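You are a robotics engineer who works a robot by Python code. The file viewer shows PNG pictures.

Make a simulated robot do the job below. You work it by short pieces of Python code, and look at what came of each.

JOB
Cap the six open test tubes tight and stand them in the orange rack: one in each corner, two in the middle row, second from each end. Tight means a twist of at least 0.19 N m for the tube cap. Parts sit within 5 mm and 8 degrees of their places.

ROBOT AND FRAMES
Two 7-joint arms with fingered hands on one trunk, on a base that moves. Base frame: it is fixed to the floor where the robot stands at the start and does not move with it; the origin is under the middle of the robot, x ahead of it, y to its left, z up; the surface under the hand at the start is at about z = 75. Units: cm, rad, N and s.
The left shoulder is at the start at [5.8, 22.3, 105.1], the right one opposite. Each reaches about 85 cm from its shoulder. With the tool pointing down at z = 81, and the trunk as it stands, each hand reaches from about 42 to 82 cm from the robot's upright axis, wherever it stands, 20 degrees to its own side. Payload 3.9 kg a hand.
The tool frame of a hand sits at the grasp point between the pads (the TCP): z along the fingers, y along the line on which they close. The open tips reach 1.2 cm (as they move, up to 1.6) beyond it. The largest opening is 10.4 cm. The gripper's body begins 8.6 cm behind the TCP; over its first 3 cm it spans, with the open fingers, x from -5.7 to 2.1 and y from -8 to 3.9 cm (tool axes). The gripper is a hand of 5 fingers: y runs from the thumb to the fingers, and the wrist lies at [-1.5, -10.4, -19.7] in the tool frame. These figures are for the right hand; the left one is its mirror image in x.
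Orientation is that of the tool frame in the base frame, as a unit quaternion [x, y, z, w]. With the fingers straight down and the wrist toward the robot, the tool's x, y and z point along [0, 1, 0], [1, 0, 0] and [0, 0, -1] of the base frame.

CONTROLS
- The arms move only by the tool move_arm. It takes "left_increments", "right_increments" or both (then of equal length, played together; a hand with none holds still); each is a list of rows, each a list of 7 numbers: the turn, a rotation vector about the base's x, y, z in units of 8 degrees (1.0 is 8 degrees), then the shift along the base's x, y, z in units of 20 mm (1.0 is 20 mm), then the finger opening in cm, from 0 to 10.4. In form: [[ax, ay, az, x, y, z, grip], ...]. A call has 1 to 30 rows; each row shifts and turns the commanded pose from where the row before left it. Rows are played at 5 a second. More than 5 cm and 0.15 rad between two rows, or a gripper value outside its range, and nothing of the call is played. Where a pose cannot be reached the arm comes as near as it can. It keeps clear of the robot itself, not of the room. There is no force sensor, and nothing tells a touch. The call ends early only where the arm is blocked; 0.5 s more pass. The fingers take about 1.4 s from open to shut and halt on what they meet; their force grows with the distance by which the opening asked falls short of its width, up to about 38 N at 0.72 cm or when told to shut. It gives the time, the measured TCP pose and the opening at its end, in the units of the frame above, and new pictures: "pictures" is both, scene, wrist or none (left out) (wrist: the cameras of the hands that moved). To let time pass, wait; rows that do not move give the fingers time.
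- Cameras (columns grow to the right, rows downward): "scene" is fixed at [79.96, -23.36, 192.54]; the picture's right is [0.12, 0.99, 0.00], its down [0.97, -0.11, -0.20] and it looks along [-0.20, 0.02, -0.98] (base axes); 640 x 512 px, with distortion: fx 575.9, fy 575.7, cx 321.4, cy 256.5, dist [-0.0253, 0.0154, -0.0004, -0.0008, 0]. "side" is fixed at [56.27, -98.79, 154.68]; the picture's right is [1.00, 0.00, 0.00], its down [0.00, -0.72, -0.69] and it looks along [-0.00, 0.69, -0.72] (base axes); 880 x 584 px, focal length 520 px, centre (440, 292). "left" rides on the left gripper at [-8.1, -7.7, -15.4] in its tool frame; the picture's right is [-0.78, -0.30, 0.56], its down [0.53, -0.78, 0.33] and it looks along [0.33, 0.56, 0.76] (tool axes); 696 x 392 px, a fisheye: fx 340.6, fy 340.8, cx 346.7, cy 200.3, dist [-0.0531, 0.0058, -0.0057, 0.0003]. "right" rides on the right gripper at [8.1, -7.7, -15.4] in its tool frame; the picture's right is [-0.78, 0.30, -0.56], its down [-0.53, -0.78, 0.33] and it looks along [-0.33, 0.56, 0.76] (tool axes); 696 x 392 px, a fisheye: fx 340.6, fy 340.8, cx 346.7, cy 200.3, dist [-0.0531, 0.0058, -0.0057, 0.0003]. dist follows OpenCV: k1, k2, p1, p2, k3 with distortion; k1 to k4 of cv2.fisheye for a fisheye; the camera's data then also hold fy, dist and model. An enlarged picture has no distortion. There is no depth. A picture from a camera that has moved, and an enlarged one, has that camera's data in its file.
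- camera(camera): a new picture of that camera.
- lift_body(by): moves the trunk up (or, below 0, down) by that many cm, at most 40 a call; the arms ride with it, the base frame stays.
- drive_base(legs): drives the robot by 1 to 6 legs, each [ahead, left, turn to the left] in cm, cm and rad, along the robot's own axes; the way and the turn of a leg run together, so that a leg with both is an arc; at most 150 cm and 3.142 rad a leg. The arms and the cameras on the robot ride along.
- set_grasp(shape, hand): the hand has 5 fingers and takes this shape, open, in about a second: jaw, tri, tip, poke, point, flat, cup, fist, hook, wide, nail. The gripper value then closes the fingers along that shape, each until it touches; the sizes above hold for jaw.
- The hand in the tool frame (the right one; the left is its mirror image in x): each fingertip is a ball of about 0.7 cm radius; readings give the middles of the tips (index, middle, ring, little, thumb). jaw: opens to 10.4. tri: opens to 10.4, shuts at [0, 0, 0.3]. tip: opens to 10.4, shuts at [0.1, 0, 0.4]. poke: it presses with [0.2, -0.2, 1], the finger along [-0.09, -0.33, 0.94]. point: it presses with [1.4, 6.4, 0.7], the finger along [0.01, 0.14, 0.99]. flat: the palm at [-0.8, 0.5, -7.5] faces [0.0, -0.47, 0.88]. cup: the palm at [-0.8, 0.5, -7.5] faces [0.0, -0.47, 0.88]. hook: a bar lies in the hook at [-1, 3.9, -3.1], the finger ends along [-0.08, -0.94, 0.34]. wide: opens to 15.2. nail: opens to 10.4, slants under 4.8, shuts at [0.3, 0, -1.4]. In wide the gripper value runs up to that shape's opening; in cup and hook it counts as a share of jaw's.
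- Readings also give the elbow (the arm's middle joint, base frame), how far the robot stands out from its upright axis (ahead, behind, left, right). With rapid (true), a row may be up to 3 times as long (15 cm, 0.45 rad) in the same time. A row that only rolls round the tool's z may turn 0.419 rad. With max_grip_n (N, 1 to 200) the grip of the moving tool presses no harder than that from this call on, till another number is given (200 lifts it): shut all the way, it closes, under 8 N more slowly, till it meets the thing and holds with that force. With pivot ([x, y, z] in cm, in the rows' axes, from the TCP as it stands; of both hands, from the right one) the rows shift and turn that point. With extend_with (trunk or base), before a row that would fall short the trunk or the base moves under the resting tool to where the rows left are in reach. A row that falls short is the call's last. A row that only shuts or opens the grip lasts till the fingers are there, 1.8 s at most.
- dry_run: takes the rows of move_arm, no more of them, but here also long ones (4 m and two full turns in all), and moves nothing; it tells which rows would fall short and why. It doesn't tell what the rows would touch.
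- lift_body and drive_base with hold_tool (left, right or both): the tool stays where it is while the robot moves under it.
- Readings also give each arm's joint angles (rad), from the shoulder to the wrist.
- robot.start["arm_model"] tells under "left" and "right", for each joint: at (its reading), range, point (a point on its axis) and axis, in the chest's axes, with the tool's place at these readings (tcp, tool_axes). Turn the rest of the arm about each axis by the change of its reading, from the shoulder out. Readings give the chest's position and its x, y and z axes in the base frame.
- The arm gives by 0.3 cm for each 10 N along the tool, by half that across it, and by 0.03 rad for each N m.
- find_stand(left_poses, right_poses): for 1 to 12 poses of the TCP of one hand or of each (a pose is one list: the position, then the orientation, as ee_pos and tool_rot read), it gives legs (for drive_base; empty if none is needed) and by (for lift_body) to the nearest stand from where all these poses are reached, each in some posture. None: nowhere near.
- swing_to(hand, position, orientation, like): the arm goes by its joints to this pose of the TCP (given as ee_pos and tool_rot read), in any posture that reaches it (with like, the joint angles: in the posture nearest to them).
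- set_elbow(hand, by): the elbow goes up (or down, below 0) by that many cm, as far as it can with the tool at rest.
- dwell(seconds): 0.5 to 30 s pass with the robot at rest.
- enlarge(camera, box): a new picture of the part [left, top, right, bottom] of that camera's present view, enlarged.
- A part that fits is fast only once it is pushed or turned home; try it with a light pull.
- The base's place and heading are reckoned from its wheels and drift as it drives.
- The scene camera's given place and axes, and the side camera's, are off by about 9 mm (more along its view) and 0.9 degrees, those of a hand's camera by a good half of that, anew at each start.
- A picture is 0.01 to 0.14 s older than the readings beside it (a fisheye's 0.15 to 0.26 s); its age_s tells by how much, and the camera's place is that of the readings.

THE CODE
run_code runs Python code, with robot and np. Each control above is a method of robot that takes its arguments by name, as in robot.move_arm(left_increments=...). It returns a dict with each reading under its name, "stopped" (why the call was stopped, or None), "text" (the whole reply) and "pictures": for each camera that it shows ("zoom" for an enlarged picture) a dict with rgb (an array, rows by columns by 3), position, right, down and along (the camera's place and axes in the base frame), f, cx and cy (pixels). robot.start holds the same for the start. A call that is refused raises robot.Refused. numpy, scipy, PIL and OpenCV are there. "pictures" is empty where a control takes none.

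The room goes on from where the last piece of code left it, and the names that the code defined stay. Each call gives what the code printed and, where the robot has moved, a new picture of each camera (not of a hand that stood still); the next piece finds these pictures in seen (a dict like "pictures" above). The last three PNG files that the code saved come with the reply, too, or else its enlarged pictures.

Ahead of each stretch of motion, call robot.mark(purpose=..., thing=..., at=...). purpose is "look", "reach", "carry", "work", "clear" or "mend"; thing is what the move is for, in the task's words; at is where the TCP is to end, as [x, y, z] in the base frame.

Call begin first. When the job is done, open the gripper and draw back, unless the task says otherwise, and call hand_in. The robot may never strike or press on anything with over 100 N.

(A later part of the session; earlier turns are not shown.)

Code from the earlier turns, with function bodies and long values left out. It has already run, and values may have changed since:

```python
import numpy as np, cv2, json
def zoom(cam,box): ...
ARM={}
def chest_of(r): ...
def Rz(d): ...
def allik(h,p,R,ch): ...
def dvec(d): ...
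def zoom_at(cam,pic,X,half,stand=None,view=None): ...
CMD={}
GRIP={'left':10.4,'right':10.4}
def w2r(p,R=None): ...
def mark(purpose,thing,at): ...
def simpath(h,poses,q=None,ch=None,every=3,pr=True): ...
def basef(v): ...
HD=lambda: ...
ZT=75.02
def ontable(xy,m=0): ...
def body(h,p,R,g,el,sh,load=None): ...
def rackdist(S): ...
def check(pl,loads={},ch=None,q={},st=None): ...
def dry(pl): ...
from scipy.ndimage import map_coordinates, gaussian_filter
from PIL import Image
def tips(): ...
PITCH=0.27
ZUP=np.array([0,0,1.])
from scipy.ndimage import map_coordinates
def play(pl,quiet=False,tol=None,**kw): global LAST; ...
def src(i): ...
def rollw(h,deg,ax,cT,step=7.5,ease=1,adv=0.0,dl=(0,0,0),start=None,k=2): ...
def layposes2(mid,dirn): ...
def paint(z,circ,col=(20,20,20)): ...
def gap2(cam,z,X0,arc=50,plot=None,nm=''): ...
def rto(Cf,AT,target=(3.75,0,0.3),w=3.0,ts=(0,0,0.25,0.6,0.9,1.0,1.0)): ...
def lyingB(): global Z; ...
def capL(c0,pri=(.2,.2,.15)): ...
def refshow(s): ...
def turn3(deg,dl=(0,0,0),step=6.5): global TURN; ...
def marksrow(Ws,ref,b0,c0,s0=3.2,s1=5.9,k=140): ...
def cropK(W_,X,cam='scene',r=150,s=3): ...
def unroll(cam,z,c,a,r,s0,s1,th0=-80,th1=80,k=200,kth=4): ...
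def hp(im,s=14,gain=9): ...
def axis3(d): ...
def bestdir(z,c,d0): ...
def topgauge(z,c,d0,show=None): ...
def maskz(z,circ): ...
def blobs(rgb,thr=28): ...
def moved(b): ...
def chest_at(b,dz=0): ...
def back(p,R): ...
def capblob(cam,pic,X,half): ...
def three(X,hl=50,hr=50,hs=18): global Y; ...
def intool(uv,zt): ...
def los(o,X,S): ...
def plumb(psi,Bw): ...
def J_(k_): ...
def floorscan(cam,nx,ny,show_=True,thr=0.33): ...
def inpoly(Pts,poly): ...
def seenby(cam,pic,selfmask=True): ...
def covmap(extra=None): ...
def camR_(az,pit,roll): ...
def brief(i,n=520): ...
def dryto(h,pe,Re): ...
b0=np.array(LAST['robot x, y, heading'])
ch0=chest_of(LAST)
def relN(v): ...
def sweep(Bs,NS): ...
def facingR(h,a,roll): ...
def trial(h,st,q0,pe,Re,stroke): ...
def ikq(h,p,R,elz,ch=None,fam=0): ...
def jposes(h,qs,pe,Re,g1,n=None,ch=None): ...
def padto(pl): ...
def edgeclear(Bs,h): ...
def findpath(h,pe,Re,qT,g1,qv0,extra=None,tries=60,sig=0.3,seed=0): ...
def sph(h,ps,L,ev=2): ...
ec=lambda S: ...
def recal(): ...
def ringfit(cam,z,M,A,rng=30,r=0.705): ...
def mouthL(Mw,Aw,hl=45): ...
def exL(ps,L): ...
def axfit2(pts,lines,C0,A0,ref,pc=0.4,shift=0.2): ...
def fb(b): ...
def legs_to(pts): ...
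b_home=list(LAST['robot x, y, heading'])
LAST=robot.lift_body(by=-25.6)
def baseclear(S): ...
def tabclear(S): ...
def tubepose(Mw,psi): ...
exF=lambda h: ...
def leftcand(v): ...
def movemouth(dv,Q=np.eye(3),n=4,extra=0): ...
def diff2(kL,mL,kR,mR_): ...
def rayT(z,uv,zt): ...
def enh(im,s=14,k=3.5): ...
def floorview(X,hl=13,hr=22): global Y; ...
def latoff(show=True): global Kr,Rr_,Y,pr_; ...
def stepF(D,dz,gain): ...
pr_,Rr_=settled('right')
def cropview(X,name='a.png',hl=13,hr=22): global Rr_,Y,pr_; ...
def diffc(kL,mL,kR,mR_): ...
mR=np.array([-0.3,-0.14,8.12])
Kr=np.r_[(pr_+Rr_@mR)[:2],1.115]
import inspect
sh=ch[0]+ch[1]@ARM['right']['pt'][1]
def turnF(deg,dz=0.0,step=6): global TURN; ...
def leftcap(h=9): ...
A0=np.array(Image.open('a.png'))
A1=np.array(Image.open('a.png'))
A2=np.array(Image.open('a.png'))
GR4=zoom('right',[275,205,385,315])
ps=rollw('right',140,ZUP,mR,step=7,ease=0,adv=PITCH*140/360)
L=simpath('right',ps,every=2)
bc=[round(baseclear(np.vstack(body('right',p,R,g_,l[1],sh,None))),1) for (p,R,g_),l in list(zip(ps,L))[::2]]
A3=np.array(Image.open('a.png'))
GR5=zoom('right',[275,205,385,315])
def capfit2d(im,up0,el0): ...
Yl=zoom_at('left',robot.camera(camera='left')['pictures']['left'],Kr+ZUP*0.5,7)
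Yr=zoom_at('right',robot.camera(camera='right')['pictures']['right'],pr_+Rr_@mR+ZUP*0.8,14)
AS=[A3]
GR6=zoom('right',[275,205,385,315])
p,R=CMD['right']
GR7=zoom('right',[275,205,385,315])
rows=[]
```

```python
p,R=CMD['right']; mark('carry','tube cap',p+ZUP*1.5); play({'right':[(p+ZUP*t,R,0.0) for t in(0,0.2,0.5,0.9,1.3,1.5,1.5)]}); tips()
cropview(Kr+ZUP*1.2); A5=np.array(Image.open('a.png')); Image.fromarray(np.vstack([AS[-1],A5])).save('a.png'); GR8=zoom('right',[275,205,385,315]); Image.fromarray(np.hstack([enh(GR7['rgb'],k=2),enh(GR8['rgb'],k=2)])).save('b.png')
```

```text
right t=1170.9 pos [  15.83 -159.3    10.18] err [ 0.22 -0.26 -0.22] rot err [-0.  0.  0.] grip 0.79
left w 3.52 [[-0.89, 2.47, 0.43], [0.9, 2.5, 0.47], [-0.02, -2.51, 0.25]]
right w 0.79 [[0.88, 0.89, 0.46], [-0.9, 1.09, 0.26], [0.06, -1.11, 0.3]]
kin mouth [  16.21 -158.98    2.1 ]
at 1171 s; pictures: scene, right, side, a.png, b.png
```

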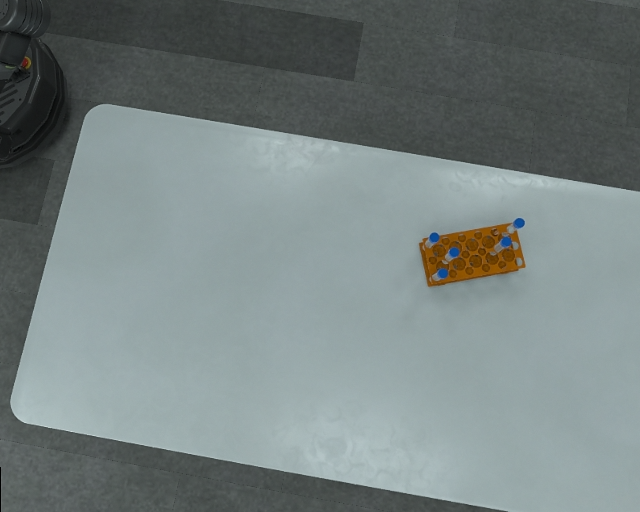

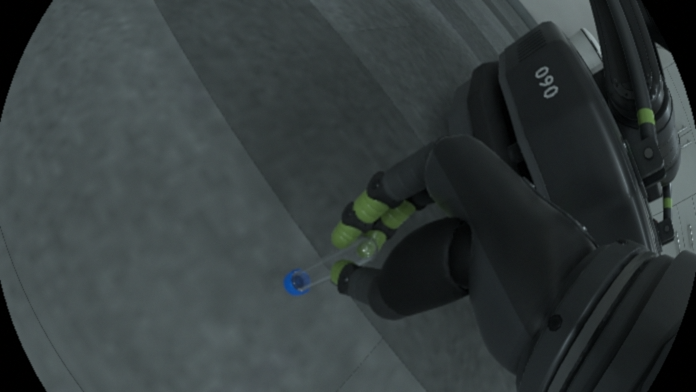

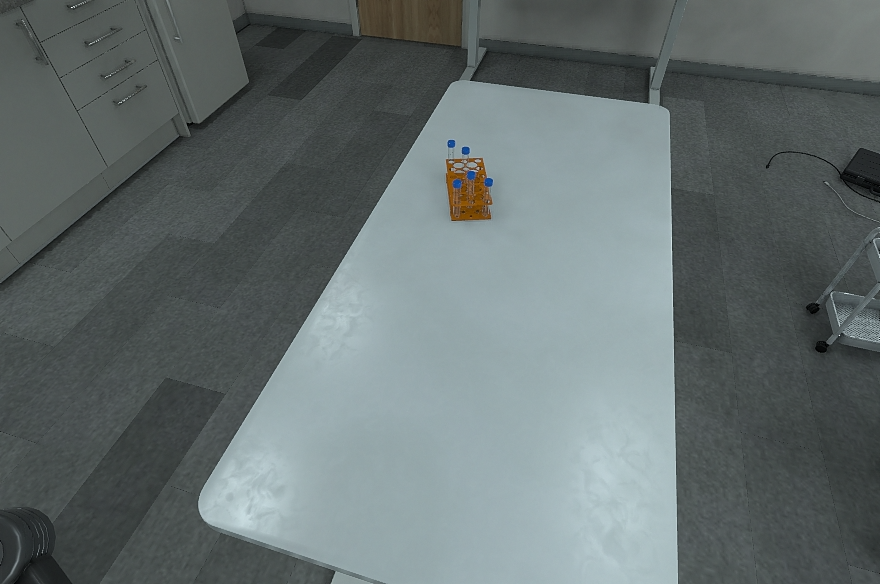

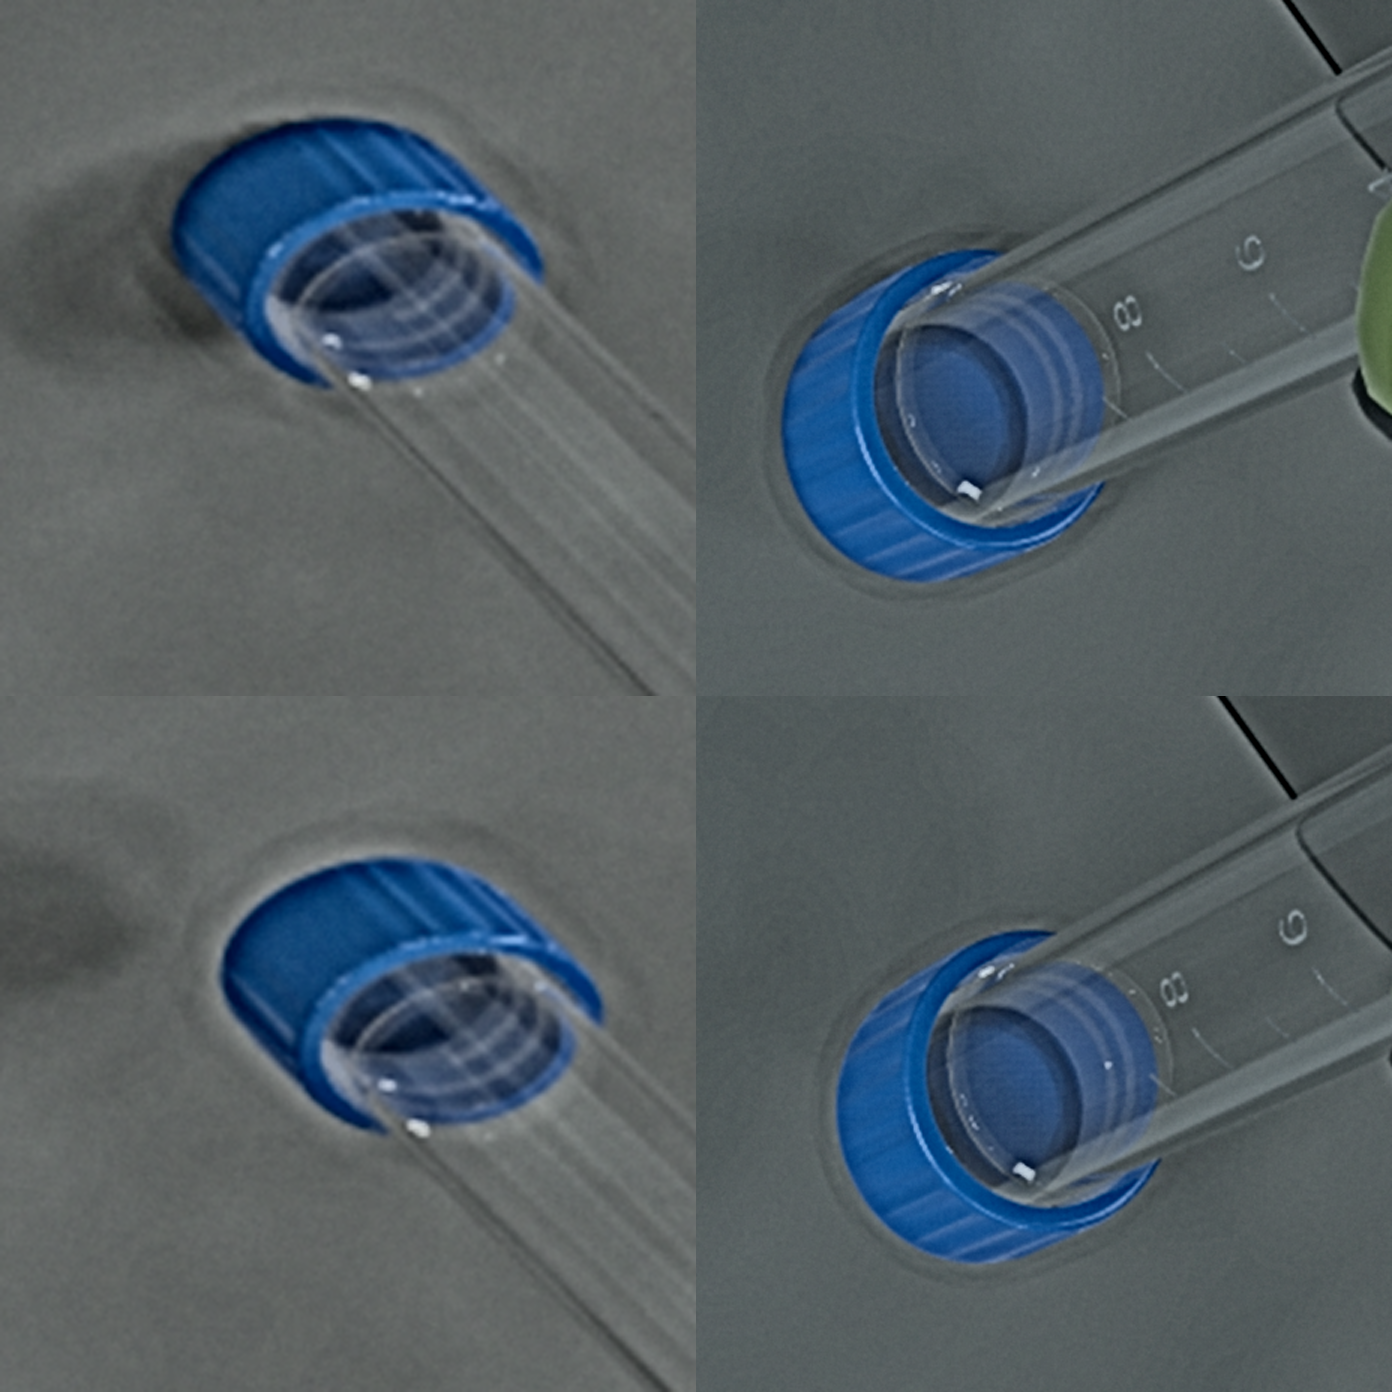

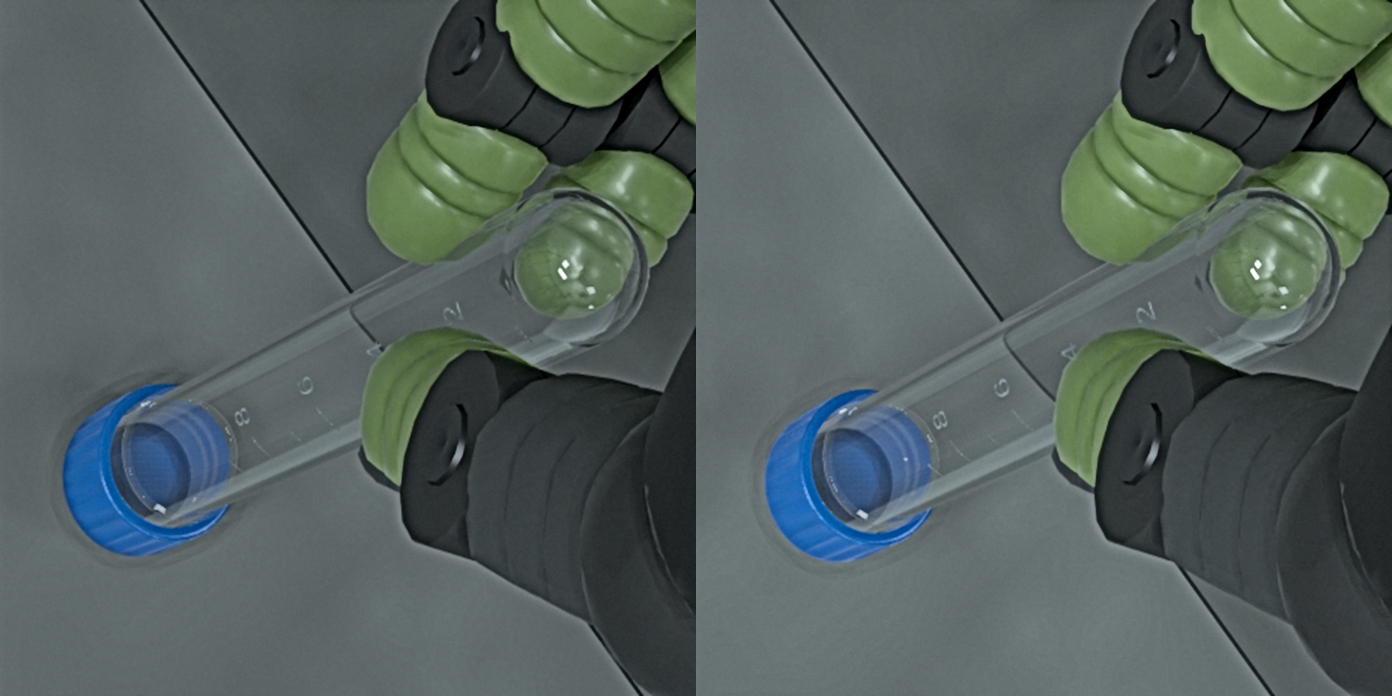

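```python
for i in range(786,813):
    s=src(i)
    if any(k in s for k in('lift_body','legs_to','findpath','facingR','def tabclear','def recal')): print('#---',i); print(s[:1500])
print(chest_of(LAST), LAST['left_elbow'],LAST['right_elbow'])
```

```text
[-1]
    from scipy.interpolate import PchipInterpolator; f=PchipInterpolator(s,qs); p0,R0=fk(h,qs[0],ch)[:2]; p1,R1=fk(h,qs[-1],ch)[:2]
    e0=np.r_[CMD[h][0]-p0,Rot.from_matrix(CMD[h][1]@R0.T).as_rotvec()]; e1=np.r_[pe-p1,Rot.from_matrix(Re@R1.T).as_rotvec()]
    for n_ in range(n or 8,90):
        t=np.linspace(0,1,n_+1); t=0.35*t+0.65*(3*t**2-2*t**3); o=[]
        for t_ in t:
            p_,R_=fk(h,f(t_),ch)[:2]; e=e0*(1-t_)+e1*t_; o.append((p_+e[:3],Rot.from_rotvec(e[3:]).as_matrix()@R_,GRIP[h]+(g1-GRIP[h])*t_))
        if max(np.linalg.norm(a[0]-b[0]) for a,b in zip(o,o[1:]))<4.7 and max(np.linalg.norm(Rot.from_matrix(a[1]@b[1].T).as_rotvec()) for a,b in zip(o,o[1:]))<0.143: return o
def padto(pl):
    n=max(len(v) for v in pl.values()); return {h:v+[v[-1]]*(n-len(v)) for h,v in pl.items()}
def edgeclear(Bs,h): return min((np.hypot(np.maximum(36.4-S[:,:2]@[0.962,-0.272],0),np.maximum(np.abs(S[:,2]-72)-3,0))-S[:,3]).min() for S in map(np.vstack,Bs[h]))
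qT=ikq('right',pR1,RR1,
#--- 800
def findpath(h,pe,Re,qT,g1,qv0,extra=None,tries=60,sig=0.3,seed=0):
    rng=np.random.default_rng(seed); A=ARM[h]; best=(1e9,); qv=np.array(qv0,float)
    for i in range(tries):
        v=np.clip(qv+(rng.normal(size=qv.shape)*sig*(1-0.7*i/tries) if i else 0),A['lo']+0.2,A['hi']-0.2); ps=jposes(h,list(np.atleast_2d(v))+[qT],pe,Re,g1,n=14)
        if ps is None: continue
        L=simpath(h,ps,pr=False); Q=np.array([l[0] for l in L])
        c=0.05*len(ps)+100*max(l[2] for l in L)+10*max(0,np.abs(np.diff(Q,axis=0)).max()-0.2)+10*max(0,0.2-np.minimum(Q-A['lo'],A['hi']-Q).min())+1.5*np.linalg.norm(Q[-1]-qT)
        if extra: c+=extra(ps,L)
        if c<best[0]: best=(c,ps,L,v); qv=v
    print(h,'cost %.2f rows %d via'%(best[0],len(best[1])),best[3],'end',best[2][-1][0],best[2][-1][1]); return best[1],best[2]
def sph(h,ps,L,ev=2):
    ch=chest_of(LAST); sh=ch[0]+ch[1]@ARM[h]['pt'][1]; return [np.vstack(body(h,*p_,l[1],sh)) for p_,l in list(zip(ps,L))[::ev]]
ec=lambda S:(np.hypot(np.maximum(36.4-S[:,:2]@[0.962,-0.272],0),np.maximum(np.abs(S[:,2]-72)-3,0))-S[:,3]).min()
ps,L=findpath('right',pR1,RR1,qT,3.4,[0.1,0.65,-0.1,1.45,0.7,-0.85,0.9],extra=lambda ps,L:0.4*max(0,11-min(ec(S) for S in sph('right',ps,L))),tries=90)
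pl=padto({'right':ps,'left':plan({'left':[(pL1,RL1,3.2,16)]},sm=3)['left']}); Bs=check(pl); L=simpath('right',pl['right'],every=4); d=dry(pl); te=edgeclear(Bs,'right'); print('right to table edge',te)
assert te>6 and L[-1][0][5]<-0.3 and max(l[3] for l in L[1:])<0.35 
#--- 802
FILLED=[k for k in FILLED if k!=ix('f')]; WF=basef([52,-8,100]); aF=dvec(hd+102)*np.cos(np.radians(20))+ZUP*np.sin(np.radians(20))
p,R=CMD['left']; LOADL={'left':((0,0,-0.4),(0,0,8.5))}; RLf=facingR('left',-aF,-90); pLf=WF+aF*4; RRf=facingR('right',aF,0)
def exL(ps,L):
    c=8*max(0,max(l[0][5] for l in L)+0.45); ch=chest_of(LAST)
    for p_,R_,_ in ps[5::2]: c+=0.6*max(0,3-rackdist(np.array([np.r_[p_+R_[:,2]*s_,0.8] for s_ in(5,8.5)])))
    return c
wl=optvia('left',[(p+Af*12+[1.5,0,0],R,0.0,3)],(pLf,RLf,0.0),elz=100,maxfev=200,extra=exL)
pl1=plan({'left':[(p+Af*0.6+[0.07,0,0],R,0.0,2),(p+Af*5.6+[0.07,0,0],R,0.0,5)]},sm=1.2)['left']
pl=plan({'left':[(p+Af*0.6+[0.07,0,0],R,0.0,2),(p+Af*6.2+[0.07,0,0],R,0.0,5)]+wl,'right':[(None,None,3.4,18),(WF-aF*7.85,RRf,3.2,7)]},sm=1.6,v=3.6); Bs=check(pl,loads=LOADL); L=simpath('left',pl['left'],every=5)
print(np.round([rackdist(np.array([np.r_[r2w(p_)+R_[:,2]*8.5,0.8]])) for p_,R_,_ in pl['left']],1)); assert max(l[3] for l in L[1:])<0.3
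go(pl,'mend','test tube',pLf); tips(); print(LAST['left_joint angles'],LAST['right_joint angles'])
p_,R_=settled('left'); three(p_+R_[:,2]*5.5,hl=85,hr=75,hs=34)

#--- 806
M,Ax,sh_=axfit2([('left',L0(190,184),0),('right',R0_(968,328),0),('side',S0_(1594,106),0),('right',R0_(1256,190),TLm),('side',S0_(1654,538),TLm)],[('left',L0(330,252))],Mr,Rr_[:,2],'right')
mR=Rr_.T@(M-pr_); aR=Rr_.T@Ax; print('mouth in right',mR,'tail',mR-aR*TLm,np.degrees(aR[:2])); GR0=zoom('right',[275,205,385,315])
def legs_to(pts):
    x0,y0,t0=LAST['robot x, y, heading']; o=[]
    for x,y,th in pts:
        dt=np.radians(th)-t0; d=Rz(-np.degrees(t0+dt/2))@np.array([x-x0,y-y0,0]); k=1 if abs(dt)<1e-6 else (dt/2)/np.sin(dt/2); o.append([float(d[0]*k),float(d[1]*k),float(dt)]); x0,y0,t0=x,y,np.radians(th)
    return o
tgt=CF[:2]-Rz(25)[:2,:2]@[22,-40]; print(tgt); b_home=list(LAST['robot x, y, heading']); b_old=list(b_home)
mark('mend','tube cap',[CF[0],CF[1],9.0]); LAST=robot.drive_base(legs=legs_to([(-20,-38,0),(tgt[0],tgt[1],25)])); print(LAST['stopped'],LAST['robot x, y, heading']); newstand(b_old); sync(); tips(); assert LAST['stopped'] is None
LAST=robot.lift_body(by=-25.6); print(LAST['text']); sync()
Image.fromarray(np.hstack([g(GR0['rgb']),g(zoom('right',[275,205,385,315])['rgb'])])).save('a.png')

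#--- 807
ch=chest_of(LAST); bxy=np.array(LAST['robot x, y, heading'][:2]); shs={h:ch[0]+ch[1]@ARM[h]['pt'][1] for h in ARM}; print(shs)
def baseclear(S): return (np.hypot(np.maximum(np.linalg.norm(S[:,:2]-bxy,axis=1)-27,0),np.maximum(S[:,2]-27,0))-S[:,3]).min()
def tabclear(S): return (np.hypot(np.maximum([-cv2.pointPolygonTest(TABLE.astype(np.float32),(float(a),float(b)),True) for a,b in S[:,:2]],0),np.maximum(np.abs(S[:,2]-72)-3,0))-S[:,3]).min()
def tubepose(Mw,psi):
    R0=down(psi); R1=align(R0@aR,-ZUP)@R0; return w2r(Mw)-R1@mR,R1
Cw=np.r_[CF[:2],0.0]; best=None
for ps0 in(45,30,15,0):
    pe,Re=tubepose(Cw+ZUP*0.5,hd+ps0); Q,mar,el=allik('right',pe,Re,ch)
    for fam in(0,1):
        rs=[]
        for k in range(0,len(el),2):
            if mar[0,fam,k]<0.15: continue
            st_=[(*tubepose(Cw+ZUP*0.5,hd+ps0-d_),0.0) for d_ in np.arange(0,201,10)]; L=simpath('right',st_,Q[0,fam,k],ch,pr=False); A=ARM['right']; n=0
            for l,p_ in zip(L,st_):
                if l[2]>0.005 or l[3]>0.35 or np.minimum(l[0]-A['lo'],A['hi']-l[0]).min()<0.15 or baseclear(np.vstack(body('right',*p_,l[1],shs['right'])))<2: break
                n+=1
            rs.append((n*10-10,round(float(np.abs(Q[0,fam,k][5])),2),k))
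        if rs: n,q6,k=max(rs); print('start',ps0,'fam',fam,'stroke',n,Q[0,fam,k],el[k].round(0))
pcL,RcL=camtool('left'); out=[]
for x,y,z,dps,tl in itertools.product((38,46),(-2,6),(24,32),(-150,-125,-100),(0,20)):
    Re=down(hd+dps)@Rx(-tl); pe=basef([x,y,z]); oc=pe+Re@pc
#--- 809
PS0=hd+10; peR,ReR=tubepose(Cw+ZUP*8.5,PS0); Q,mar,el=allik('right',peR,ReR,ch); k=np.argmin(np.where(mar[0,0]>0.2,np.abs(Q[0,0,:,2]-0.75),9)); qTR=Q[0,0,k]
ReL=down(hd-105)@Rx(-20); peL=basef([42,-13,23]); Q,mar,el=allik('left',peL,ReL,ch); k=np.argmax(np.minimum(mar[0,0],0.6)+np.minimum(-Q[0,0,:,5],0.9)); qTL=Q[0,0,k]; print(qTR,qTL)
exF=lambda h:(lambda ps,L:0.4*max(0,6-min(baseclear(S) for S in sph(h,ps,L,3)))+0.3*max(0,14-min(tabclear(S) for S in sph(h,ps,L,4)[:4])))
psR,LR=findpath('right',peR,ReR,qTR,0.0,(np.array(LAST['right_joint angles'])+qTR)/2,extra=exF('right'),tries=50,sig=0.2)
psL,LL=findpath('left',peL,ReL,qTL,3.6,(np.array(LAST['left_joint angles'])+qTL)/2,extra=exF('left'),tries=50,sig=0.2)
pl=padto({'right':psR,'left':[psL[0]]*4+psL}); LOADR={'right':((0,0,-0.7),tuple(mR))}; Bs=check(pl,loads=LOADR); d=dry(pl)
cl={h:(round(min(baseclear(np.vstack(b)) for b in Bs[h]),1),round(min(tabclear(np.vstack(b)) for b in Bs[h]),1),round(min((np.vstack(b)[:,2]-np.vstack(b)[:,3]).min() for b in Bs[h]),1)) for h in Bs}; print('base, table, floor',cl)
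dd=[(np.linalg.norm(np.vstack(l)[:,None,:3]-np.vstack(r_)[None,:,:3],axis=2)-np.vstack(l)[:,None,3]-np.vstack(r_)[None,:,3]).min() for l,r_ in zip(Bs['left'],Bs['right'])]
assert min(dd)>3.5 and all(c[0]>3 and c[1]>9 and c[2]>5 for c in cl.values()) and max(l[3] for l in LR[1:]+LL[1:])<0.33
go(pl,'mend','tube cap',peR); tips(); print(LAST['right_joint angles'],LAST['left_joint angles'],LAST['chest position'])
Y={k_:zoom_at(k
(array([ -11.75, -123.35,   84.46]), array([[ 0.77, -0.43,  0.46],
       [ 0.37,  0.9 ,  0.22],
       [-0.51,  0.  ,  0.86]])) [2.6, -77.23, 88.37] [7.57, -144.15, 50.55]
at 1171 s; pictures: none, as the robot has not moved
```

```python
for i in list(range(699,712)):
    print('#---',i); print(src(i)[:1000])
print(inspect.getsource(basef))
ch=chest_of(LAST); hd=HD(); print(hd,GRIP)
WF=basef([52,-8,100-25.6]); aF=dvec(hd+102)*np.cos(np.radians(20))+ZUP*np.sin(np.radians(20)); print(WF,w2r(WF))
RRf=facingR('right',aF,0); pRf=w2r(WF)-aF*3.85; RLf=facingR('left',-aF,-90); pLf=w2r(WF)+aF*10.5
for h,p_,R_ in(('right',pRf,RRf),('left',pLf,RLf)):
    Q,mar,el=allik(h,p_,R_,ch); print(h,Q.shape)
    for fam in(0,1):
        for k in range(0,len(el),3):
            if mar[0,fam,k]>0.12: print(fam,k,Q[0,fam,k],el[k].round(0),mar[0,fam,k].round(2))
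```

```text
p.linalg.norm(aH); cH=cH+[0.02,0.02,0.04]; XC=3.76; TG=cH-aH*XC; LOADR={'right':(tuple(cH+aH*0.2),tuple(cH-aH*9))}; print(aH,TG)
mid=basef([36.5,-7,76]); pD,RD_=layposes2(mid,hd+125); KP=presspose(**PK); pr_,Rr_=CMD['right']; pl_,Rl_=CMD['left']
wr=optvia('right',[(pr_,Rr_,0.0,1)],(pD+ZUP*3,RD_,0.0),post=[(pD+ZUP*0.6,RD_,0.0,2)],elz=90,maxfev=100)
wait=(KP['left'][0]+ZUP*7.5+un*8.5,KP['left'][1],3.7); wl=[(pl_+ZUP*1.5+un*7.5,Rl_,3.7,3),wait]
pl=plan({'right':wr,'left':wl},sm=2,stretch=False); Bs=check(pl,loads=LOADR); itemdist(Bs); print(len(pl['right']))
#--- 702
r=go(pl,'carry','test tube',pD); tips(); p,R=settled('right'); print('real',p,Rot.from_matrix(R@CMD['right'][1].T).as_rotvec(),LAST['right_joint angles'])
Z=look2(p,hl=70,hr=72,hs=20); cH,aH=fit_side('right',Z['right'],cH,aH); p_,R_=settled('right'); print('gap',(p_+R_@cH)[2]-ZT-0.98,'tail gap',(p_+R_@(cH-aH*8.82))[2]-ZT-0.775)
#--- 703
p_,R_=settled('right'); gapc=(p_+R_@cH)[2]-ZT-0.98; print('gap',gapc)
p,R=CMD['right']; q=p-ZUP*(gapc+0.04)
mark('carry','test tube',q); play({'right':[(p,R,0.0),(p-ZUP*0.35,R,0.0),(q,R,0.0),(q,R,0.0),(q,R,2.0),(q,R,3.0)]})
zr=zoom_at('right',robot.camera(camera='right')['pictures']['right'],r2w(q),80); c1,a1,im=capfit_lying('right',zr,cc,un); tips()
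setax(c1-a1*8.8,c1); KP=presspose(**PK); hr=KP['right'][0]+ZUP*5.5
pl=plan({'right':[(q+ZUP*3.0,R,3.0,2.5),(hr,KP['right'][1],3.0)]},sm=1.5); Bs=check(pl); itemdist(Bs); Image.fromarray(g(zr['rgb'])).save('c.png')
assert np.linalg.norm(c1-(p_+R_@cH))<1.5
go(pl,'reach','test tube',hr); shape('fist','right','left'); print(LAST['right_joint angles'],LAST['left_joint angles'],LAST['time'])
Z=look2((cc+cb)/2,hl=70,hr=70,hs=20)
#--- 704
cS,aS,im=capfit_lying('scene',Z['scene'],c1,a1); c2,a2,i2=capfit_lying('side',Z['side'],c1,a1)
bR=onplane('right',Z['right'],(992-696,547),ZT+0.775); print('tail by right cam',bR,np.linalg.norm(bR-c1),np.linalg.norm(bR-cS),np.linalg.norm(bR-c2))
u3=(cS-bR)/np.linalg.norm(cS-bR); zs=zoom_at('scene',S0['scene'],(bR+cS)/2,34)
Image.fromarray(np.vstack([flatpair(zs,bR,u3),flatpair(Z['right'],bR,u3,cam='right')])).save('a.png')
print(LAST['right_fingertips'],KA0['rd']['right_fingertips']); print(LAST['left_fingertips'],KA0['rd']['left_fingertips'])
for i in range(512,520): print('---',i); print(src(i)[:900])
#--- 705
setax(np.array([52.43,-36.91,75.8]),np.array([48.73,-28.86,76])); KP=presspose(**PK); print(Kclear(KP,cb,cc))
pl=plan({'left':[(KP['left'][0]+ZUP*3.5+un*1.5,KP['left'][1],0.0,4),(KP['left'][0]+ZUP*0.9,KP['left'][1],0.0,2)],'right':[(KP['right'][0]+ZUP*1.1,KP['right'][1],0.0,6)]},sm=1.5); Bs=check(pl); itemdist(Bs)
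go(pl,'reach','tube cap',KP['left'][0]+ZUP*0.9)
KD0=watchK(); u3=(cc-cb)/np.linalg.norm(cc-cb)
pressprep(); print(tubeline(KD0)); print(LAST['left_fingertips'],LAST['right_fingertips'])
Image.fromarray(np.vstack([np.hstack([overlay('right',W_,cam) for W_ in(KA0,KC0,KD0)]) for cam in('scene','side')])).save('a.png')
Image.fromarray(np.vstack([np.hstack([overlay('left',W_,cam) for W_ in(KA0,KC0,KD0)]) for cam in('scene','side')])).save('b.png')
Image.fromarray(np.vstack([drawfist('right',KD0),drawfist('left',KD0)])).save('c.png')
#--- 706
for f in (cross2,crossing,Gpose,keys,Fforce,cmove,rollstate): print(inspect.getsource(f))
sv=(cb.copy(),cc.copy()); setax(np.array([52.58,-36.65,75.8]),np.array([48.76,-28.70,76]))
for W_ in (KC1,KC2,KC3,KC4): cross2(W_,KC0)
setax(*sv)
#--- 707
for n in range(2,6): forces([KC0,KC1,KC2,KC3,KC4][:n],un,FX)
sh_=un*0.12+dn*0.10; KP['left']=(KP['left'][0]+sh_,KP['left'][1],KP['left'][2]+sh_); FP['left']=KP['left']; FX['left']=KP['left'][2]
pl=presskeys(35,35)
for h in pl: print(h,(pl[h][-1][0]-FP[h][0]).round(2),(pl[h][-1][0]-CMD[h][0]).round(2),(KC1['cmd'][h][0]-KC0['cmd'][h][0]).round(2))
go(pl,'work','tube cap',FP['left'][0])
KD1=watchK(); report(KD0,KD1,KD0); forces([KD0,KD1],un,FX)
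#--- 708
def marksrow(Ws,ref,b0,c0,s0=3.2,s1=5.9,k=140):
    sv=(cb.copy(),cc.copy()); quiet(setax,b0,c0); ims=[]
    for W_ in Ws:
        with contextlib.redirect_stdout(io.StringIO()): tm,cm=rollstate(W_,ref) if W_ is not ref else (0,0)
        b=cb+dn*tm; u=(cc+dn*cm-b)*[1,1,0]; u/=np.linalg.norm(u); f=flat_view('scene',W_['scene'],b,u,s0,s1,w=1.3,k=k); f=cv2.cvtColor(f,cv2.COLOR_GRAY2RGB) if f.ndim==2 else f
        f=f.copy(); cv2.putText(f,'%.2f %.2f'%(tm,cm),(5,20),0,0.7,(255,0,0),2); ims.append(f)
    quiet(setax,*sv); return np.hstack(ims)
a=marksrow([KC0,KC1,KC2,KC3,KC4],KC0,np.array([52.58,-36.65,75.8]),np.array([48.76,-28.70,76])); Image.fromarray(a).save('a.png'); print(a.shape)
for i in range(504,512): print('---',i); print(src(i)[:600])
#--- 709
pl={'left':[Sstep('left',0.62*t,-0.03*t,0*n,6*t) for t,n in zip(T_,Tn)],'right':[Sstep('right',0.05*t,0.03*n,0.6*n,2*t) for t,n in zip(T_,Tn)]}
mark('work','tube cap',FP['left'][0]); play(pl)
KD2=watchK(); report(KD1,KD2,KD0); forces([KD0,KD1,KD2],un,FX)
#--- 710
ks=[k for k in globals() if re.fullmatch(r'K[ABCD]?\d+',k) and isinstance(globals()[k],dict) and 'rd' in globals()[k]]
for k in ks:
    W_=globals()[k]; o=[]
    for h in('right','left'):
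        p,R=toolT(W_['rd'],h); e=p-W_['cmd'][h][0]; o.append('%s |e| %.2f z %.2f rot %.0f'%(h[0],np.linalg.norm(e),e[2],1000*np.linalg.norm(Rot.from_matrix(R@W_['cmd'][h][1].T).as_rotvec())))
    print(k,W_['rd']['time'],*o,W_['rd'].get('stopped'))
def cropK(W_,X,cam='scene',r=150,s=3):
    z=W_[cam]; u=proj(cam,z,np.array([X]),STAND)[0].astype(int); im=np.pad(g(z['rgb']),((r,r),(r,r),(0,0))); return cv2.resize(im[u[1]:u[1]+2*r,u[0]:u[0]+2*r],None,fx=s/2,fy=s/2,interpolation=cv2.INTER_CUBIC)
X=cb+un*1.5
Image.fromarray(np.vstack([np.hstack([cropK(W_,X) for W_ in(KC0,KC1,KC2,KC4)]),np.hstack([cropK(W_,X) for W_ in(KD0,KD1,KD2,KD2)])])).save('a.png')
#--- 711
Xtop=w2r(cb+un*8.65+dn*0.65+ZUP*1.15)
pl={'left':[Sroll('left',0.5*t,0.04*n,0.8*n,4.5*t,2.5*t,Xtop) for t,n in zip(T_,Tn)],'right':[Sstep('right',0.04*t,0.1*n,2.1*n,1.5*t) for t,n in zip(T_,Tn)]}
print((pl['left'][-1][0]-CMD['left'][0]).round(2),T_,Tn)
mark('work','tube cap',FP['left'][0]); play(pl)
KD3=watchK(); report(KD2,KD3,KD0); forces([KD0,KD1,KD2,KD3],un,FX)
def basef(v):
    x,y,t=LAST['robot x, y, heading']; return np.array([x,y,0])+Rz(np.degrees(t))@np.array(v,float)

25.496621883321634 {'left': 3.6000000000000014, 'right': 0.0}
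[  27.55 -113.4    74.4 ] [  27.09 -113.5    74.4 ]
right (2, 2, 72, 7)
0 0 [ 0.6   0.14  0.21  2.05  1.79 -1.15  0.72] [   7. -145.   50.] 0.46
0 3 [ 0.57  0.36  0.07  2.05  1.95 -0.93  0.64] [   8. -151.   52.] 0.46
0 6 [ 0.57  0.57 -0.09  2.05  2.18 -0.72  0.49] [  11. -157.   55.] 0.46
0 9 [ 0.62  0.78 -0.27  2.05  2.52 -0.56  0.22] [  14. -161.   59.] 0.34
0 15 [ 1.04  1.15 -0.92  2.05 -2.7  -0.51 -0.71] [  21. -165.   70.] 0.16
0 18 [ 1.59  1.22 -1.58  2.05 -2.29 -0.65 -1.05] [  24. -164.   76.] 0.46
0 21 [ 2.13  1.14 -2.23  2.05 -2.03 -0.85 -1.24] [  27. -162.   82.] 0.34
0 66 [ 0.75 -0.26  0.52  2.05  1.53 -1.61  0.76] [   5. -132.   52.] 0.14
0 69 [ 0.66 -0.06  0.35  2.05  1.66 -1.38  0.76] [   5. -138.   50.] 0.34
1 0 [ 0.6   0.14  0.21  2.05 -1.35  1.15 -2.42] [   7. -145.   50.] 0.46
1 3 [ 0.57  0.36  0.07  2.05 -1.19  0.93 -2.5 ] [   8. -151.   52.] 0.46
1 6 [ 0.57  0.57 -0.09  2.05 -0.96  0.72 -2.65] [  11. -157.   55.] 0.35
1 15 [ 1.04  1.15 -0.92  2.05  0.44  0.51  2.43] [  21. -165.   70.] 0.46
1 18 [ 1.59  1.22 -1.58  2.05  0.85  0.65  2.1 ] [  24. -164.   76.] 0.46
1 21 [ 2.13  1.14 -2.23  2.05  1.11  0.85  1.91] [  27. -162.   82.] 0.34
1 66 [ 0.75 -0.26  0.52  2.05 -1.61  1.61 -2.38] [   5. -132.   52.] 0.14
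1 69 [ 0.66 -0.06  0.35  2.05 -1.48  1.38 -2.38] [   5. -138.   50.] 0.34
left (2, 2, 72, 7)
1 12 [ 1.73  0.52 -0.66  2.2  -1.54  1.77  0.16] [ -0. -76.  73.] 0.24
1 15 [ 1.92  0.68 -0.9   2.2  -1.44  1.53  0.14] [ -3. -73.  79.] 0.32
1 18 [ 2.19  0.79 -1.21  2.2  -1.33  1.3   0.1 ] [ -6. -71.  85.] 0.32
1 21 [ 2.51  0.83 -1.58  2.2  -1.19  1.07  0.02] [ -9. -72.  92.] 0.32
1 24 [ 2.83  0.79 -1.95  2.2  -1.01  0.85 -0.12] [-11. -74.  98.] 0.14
at 1171 s; pictures: none, as the robot has not moved
```

```python
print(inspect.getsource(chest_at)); print(b0,ch0,b_home)
chH=chest_at(b_home); hdH=np.degrees(b_home[2]); bH=lambda v:np.array([b_home[0],b_home[1],0])+Rz(hdH)@np.array(v,float)
def strokes(W_,al,inc,pr=True):
    a=dvec(hdH+al)*np.cos(np.radians(inc))+ZUP*np.sin(np.radians(inc)); Wc=bH(W_); out={}
    for h,ax,p_ in(('right',a,Wc-a*3.85),('left',-a,Wc+a*4.2)):
        sh=chH[0]+chH[1]@ARM[h]['pt'][1]; A=ARM[h]; res=[]
        for r0 in range(-150,31,15):
            Q,mar,el=allik(h,p_,facingR(h,ax,r0),chH); best=None
            for k in range(0,len(el),4):
                if mar[0,0,k]<0.15 or el[k][2]<86 or el[k][2]>118: continue
                st_=[(p_,facingR(h,ax,r0+d_),0.0) for d_ in np.arange(0,301,10)]; L=simpath(h,st_,Q[0,0,k],chH,pr=False); n=0
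                for l,pp in zip(L,st_):
                    if l[2]>0.005 or l[3]>0.4 or np.minimum(l[0]-A['lo'],A['hi']-l[0]).min()<0.12: break
                    S=np.vstack(body(h,*pp,l[1],sh))
                    if min([99]+list((S[:,2]-S[:,3]-ZT)[ontable(S[:,:2],S[:,3])]))<3 or rackdist(S)<3: break
                    n+=1
                if n and(best is None or n>best[0]): best=(n,Q[0,0,k],el[k],L[n-1][0],max(l[0][5] for l in L[:n]))
            if best: 
                res.append((r0,best[0]*10-10))
                if pr: print(h,r0,'stroke',best[0]*10-10,best[1],'el z %.0f'%best[2][2],'end',best[3],'max q6 %.2f'%best[4])
        out[h]=res
    return out
strokes([52,-8,100],102,20)
```

```text
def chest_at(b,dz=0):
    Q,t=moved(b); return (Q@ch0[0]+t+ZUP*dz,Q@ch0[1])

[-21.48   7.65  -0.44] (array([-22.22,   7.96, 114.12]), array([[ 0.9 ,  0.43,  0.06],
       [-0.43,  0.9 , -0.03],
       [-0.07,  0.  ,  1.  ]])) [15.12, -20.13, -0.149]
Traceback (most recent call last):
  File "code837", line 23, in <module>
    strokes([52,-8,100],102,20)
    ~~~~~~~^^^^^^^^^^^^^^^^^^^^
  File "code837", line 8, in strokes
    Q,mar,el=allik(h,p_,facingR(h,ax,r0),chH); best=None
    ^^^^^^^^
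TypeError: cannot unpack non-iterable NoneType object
at 1171 s; pictures: none, as the robot has not moved
```

```python
def strokes(W_,al,inc,pr=True):
    a=dvec(hdH+al)*np.cos(np.radians(inc))+ZUP*np.sin(np.radians(inc)); Wc=bH(W_); out={}
    for h,ax,p_ in(('right',a,Wc-a*3.85),('left',-a,Wc+a*4.2)):
        sh=chH[0]+chH[1]@ARM[h]['pt'][1]; A=ARM[h]; res=[]
        for r0 in range(-150,31,15):
            rr=allik(h,p_,facingR(h,ax,r0),chH); best=None
            if rr is None: continue
            Q,mar,el=rr
            for k in range(0,len(el),4):
                if mar[0,0,k]<0.15 or el[k][2]<84 or el[k][2]>122: continue
                st_=[(p_,facingR(h,ax,r0+d_),0.0) for d_ in np.arange(0,301,10)]; L=simpath(h,st_,Q[0,0,k],chH,pr=False); n=0
                for l,pp in zip(L,st_):
                    if l[2]>0.005 or l[3]>0.4 or np.minimum(l[0]-A['lo'],A['hi']-l[0]).min()<0.12: break
                    S=np.vstack(body(h,*pp,l[1],sh))
                    if min([99]+list((S[:,2]-S[:,3]-ZT)[ontable(S[:,:2],S[:,3])]))<3 or rackdist(S)<3: break
                    n+=1
                if n and(best is None or n>best[0]): best=(n,Q[0,0,k],el[k],L[n-1][0],max(l[0][5] for l in L[:n]))
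            if best: 
                res.append((r0,best[0]*10-10))
                if pr: print(h,r0,'stroke',best[0]*10-10,best[1],'el z %.0f'%best[2][2],'end',best[3],'max q6 %.2f'%best[4])
        out[h]=res
    return out
print(chH); strokes([52,-8,100],102,20); print(); strokes([52,-8,102],100,5)
```

```text
(array([ 14.32, -20.16, 114.12]), array([[ 1.  ,  0.  ,  0.07],
       [-0.  ,  1.  , -0.  ],
       [-0.07,  0.  ,  1.  ]]))
right -45 stroke 170 [ 0.4   0.31 -0.03  1.26  2.67 -1.21 -0.77] el z 85 end [ 1.23  0.74 -1.18  0.93  2.61 -1.82  2.  ] max q6 -0.70
right -30 stroke 70 [ 1.04  0.93 -1.59  1.39 -2.23 -1.2  -1.4 ] el z 102 end [ 1.63  1.11 -2.1   1.6  -2.67 -0.76  0.05] max q6 -0.74
right -15 stroke 140 [ 0.32  0.57 -0.21  1.5   2.68 -0.86 -0.28] el z 87 end [ 1.24  0.74 -1.22  0.93  2.64 -1.82  1.99] max q6 -0.69
right 0 stroke 120 [ 0.3   0.6  -0.16  1.57  2.44 -0.82  0.15] el z 88 end [ 1.13  0.74 -0.99  0.99  2.49 -1.8   2.  ] max q6 -0.77
right 15 stroke 110 [ 0.4   0.86 -0.44  1.61  2.65 -0.7   0.3 ] el z 94 end [ 1.23  0.74 -1.19  0.93  2.62 -1.82  2.  ] max q6 -0.70
right 30 stroke 90 [ 0.45  0.89 -0.43  1.62  2.43 -0.78  0.73] el z 95 end [ 1.14  0.74 -1.    0.99  2.49 -1.79  2.  ] max q6 -0.78
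left -120 stroke 60 [ 1.78  0.24 -1.69  1.26  2.36 -1.17  2.82] el z 118 end [ 1.98  0.34 -1.93  1.74  1.55 -0.63  2.8 ] max q6 -0.63
left -105 stroke 50 [ 1.8   0.28 -1.69  1.38  2.16 -1.08  2.78] el z 119 end [ 1.94  0.36 -1.9   1.77  1.4  -0.64  2.84] max q6 -0.64
left -90 stroke 300 [ 1.17  0.07 -0.74  1.51  1.17 -1.71  2.75] el z 100 end [ 1.51  0.17 -1.29  1.03 -0.86  1.48  0.04] max q6 1.51
left -75 stroke 300 [ 1.12  0.09 -0.74  1.63  1.02 -1.66  2.59] el z 99 end [ 1.57  0.2  -1.36  1.13 -0.94  1.41 -0.1 ] max q6 1.50
left -60 stroke 300 [ 0.91 -0.09 -0.52  1.74  0.64 -1.77  2.22] el z 93 end [ 1.79  0.24 -1.7   1.26 -0.78  1.17 -0.32] max q6 1.43
left -45 stroke 300 [ 0.83 -0.07 -0.54  1.83  0.54 -1.64  2.02] el z 92 end [ 1.87  0.27 -1.8   1.38 -0.86  1.02 -0.42] max q6 1.42
left -30 stroke 300 [ 0.76 -0.03 -0.56  1.89  0.48 -1.47  1.81] el z 90 end [ 1.97  0.28 -1.9   1.51 -0.97  0.84 -0.49] max q6 1.42
left -15 stroke 300 [ 0.68  0.01 -0.56  1.93  0.45 -1.27  1.58] el z 88 end [ 2.07  0.27 -2.04  1.63 -1.1   0.62 -0.51] max q6 1.41
left 0 stroke 300 [ 0.62  0.04 -0.56  1.93  0.48 -1.05  1.33] el z 87 end [ 2.24  0.19 -2.27  1.74 -1.27  0.32 -0.43] max q6 1.41
left 15 stroke 300 [ 0.75  0.28 -0.8   1.9   0.53 -0.68  1.38] el z 90 end [ 1.97  0.36 -1.96  1.83 -2.    0.58 -0.19] max q6 1.43
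left 30 stroke 300 [ 0.96  0.46 -1.1   1.83  0.29 -0.31  1.64] el z 96 end [ 1.61  0.45 -1.61  1.89 -2.34  0.8  -0.42] max q6 1.51

right -90 stroke 230 [ 0.69  0.35 -0.08  0.99  2.65 -1.66 -1.43] el z 90 end [ 1.45  0.75 -1.4   0.94  2.65 -1.89  2.34] max q6 -0.51
right -75 stroke 210 [ 0.58  0.36 -0.03  1.15  2.6  -1.46 -1.18] el z 88 end [ 1.4   0.77 -1.29  1.    2.56 -1.85  2.32] max q6 -0.54
right -60 stroke 190 [ 0.48  0.37  0.02  1.31  2.52 -1.28 -0.9 ] el z 87 end [ 1.34  0.78 -1.16  1.05  2.47 -1.82  2.3 ] max q6 -0.58
right -45 stroke 170 [ 0.41  0.38  0.06  1.44  2.37 -1.13 -0.58] el z 86 end [ 1.26  0.78 -0.99  1.11  2.35 -1.81  2.3 ] max q6 -0.66
right -30 stroke 160 [ 0.37  0.62 -0.16  1.57  2.56 -0.86 -0.44] el z 89 end [ 1.39  0.8  -1.26  1.05  2.52 -1.8   2.27] max q6 -0.55
right -15 stroke 140 [ 0.34  0.65 -0.11  1.66  2.31 -0.79  0.  ] el z 89 end [ 1.27  0.79 -1.01  1.11  2.36 -1.81  2.29] max q6 -0.64
right 0 stroke 130 [ 0.42  0.92 -0.37  1.73  2.48 -0.6   0.19] el z 95 end [ 1.36  0.79 -1.21  1.05  2.49 -1.81  2.29] max q6 -0.56
right 15 stroke 110 [ 0.45  0.96 -0.36  1.77  2.2  -0.66  0.69] el z 97 end [ 1.25  0.78 -0.98  1.11  2.34 -1.82  2.3 ] max q6 -0.66
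right 30 stroke 100 [ 0.86  1.19 -0.91  1.77  2.47 -0.58  0.8 ] el z 105 end [ 1.43  0.8  -1.34  1.05  2.56 -1.78  2.24] max q6 -0.58
left -135 stroke 300 [ 1.51  0.28 -1.39  1.16  2.4  -1.29  2.79] el z 110 end [ 1.1  -0.06 -0.48  0.8  -1.06  1.75  0.48] max q6 1.75
left -120 stroke 300 [ 1.32  0.25 -1.03  1.3   1.92 -1.37  2.83] el z 105 end [ 1.19  0.03 -0.72  0.83 -0.96  1.7   0.25] max q6 1.70
left -105 stroke 300 [ 1.01 -0.04 -0.44  1.44  1.23 -1.76  2.71] el z 96 end [ 1.39  0.17 -1.22  0.92 -0.62  1.51 -0.06] max q6 1.56
left -90 stroke 300 [ 0.95 -0.02 -0.45  1.57  1.09 -1.7   2.55] el z 95 end [ 1.44  0.22 -1.28  1.03 -0.7   1.42 -0.21] max q6 1.56
left -75 stroke 300 [ 0.8  -0.25 -0.23  1.68  0.7  -1.82  2.2 ] el z 92 end [ 1.65  0.29 -1.64  1.16 -0.5   1.2  -0.48] max q6 1.53
left -60 stroke 300 [ 0.82  0.   -0.49  1.78  0.83 -1.51  2.21] el z 91 end [ 1.53  0.33 -1.4   1.3  -0.89  1.16 -0.44] max q6 1.54
left -45 stroke 300 [ 0.74  0.02 -0.51  1.86  0.72 -1.36  2.02] el z 89 end [ 1.58  0.38 -1.47  1.44 -1.02  1.01 -0.51] max q6 1.54
left -30 stroke 300 [ 0.67  0.05 -0.53  1.9   0.64 -1.18  1.82] el z 88 end [ 1.64  0.43 -1.55  1.57 -1.17  0.83 -0.55] max q6 1.54
left -15 stroke 300 [ 0.6   0.07 -0.54  1.91  0.61 -0.97  1.59] el z 87 end [ 1.71  0.46 -1.67  1.68 -1.37  0.64 -0.54] max q6 1.53
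left 0 stroke 300 [ 0.55  0.09 -0.55  1.88  0.66 -0.74  1.31] el z 86 end [ 1.86  0.45 -1.89  1.78 -1.68  0.39 -0.35] max q6 1.53
left 15 stroke 300 [ 0.69  0.3  -0.81  1.82  0.59 -0.34  1.42] el z 89 end [ 1.5   0.51 -1.52  1.86 -2.17  0.62 -0.38] max q6 1.56
left 30 stroke 100 [ 1.18  0.51 -1.5   1.74 -1.31 -0.41 -2.75] el z 101 end [ 1.42  0.2  -1.76  0.91 -2.69 -1.41 -2.76] max q6 -0.41
at 1171 s; pictures: none, as the robot has not moved
```

```python
INC=10; aF=dvec(hd+100)*np.cos(np.radians(INC))+ZUP*np.sin(np.radians(INC)); WF=basef([52,-8,102-25.6])
RRf=facingR('right',aF,-40); pRf=WF-aF*3.85; RLf=facingR('left',-aF,-55); pLf=WF+aF*10.5; QT={}
for h,p_,R_ in(('right',pRf,RRf),('left',pLf,RLf)):
    Q,mar,el=allik(h,p_,R_,ch); print(h)
    for k in range(0,len(el),3):
        if mar[0,0,k]>0.12: print(k,Q[0,0,k],el[k].round(0),mar[0,0,k].round(2))
    k=np.argmax(np.minimum(mar[0,0],0.45)-0.3*np.abs(Q[0,0,:,2]-{'right':0.1,'left':-1.2}[h])); QT[h]=Q[0,0,k]; print('->',QT[h],el[k])
def exU(h):
    def f(ps,L):
        c=0.4*max(0,6-min(baseclear(S) for S in sph(h,ps,L,3)))+0.3*max(0,9-min(tabclear(S) for S in sph(h,ps,L,4)))
        if h=='right': c+=1.0*max(0,2-min((p_+R_@mR)[2] for p_,R_,_ in ps))
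        return c
    return f
psR,LR=findpath('right',pRf,RRf,QT['right'],0.0,(np.array(LAST['right_joint angles'])+QT['right'])/2,extra=exU('right'),tries=60,sig=0.25)
psL,LL=findpath('left',pLf,RLf,QT['left'],3.6,(np.array(LAST['left_joint angles'])+QT['left'])/2,extra=exU('left'),tries=30,sig=0.2)
pl=padto({'right':psR,'left':psL}); LOADR={'right':((0,0,-0.7),tuple(mR+[0,0,0.8]))}; Bs=check(pl,loads=LOADR); d=dry(pl); L=simpath('right',psR,every=2); print(d['text'][-900:])
print({h:(round(min(baseclear(np.vstack(b)) for b in Bs[h]),1),round(min(tabclear(np.vstack(b)) for b in Bs[h]),1)) for h in Bs})
```

```text
right
0 [ 0.68  0.14  0.17  1.95  2.08 -1.09 -0.12] [   9. -144.   51.] 0.54
3 [ 0.66  0.35  0.02  1.95  2.3  -0.91 -0.28] [  11. -150.   52.] 0.56
6 [ 0.68  0.55 -0.15  1.95  2.59 -0.76 -0.51] [  13. -155.   55.] 0.27
15 [ 1.17  1.08 -1.02  1.95 -2.54 -0.78 -1.49] [  23. -163.   70.] 0.32
18 [ 1.63  1.14 -1.59  1.95 -2.26 -0.93 -1.7 ] [  26. -162.   75.] 0.57
21 [ 2.08  1.08 -2.15  1.95 -2.05 -1.12 -1.85] [  28. -160.   81.] 0.41
66 [ 0.82 -0.25  0.5   1.95  1.76 -1.51  0.04] [   7. -131.   52.] 0.15
69 [ 0.73 -0.06  0.33  1.95  1.91 -1.29 -0.02] [   8. -137.   51.] 0.34
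-> [ 0.67  0.21  0.12  1.95  2.15 -1.02 -0.17] [   9.41 -145.61   51.07]
left
-> [ 2.02  0.94 -1.17  2.44  1.28 -1.07  2.98] [-10.61 -69.8   81.33]
right cost 2.02 rows 39 via [ 0.7   0.12  0.75  1.37  2.24  0.29 -0.04] end [ 0.67  0.23  0.11  1.95  2.17 -1.01 -0.18] [   9.6  -146.19   51.19]
left cost 2.55 rows 15 via [ 1.98  0.44 -1.56  2.31  1.23 -0.88  2.63] end [ 1.87  0.9  -1.01  2.44  1.27 -1.17  2.94] [ -9.65 -70.3   78.44]
left: arm-table 99.0 hand-table -25.6 rack 87.3(row 10) joint margin 0.06(j7) maxdq 0.18 ikerr 0.000 end q [ 1.87  0.9  -1.01  2.44  1.27 -1.17  2.94] elbow [-10. -70.  78.]
right: arm-table 99.0 hand-table -74.5 rack 111.7(row 35) joint margin 0.27(j5) maxdq 0.09 ikerr 0.000 end q [ 0.67  0.23  0.11  1.95  2.17 -1.01 -0.18] elbow [  10. -146.   51.]
left-right clearance [30.6 28.8 26.1 23.  20.  17.7 15.5 14.4 14.2 16.6 20.3 24.5 28.6 32.  33.6 33.6 33.6 33.6 33.6 33.6 33.6 33.6 33.6 33.6 33.6 33.6 33.6 33.6 33.  28.5 24.3 20.3 16.6 13.3 10.4  7.9  5.9  4.6  3.8]
rows 38 | every row is in reach
right 0 [ 0.67  0.08  1.07  0.76  2.59  1.43 -0.56] el [   7. -144.   50.] err 0.000 dq 0.02
right 2 [ 0.67  0.08  1.06  0.79  2.57  1.37 -0.52] el [   7. -144.   50.] err 0.000 dq 0.03
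right 4 [ 0.67  0.08  1.04  0.84  2.54  1.29 -0.46] el [   7. -144.   50.] err 0.000 dq 0.04
right 6 [ 0.67  0.08  1.01  0.9   2.51  1.2  -0.39] el [   8. -144.   50.] err 0.000 dq 0.05
right 8 [ 0.67  0.09  0.97  0.97  2.47  1.08 -0.31] el [   8. -144.   50.] err 0.000 dq 0.06
right 10 [ 0.68  0.1   0.93  1.04  2.42  0.95 -0.23] el [   8. -144.   51.] err 0.000 dq 0.07
right 12 [ 0.68  0.1   0.89  1.12  2.37  0.8  -0.15] el [   8. -144.   51.] err 0.000 dq 0.07
right 14 [ 0.68  0.11  0.84  1.21  2.32  0.65 -0.08] el [   8. -144.   51.] err 0.000 dq 0.08
right 16 [ 0.68  0.12  0.79  1.29  2.27  0.49 -0.03] el [   9. -144.   51.] err 0.000 dq 0.08
right 18 [ 0.68  0.13  0.73  1.37  2.23  0.32 -0.  ] el [   9. -144.   51.] err 0.000 dq 0.08
right 20 [0.69 0.13 0.68 1.46 2.19 0.14 0.01] el [   9. -144.   51.] err 0.000 dq 0.09
right 22 [ 0.7   0.13  0.62  1.53  2.16 -0.04  0.  ] el [   9. -144.   51.] err 0.000 dq 0.09
right 24 [ 0.7   0.13  0.56  1.61  2.15 -0.21 -0.02] el [   9. -144.   51.] err 0.000 dq 0.09
right 26 [ 0.7   0.14  0.48  1.68  2.15 -0.37 -0.04] el [   9. -144.   51.] err 0.000 dq 0.08
right 28 [ 0.69  0.16  0.4   1.74  2.16 -0.52 -0.06] el [   9. -144.   51.] err 0.000 dq 0.07
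right 30 [ 0.69  0.18  0.33  1.8   2.16 -0.65 -0.09] el [   9. -145.   51.] err 0.000 dq 0.06
right 32 [ 0.68  0.19  0.25  1.85  2.16 -0.77 -0.11] el [  10. -145.   51.] err 0.000 dq 0.06
right 34 [ 0.68  0.21  0.19  1.89  2.16 -0.87 -0.14] el [  10. -146.   51.] err 0.000 dq 0.05
right 36 [ 0.67  0.22  0.14  1.93  2.17 -0.95 -0.16] el [  10. -146.   51.] err 0.000 dq 0.04
right 38 [ 0.67  0.23  0.11  1.95  2.17 -1.01 -0.18] el [  10. -146.   51.] err 0.000 dq 0.03
every row is in reach
left fingertips at the last pose, as now bent (base frame): [[23.4, -103.7, 76.5], [22.1, -104.5, 75.5], [16.4, -101.8, 78.2], [15.1, -101.7, 77.7], [20.8, -106.3, 80.1]]
right fingertips at the last pose, as now bent (base frame): [[29.9, -116.4, 76.8], [30.9, -115.5, 75.6], [34.5, -120.8, 72.3], [35.1, -120.7, 71.1], [28.9, -116.8, 74.9]]
{'left': (np.float64(27.7), np.float64(11.6)), 'right': (np.float64(16.2), np.float64(34.1))}
at 1171 s; pictures: scene, side
```

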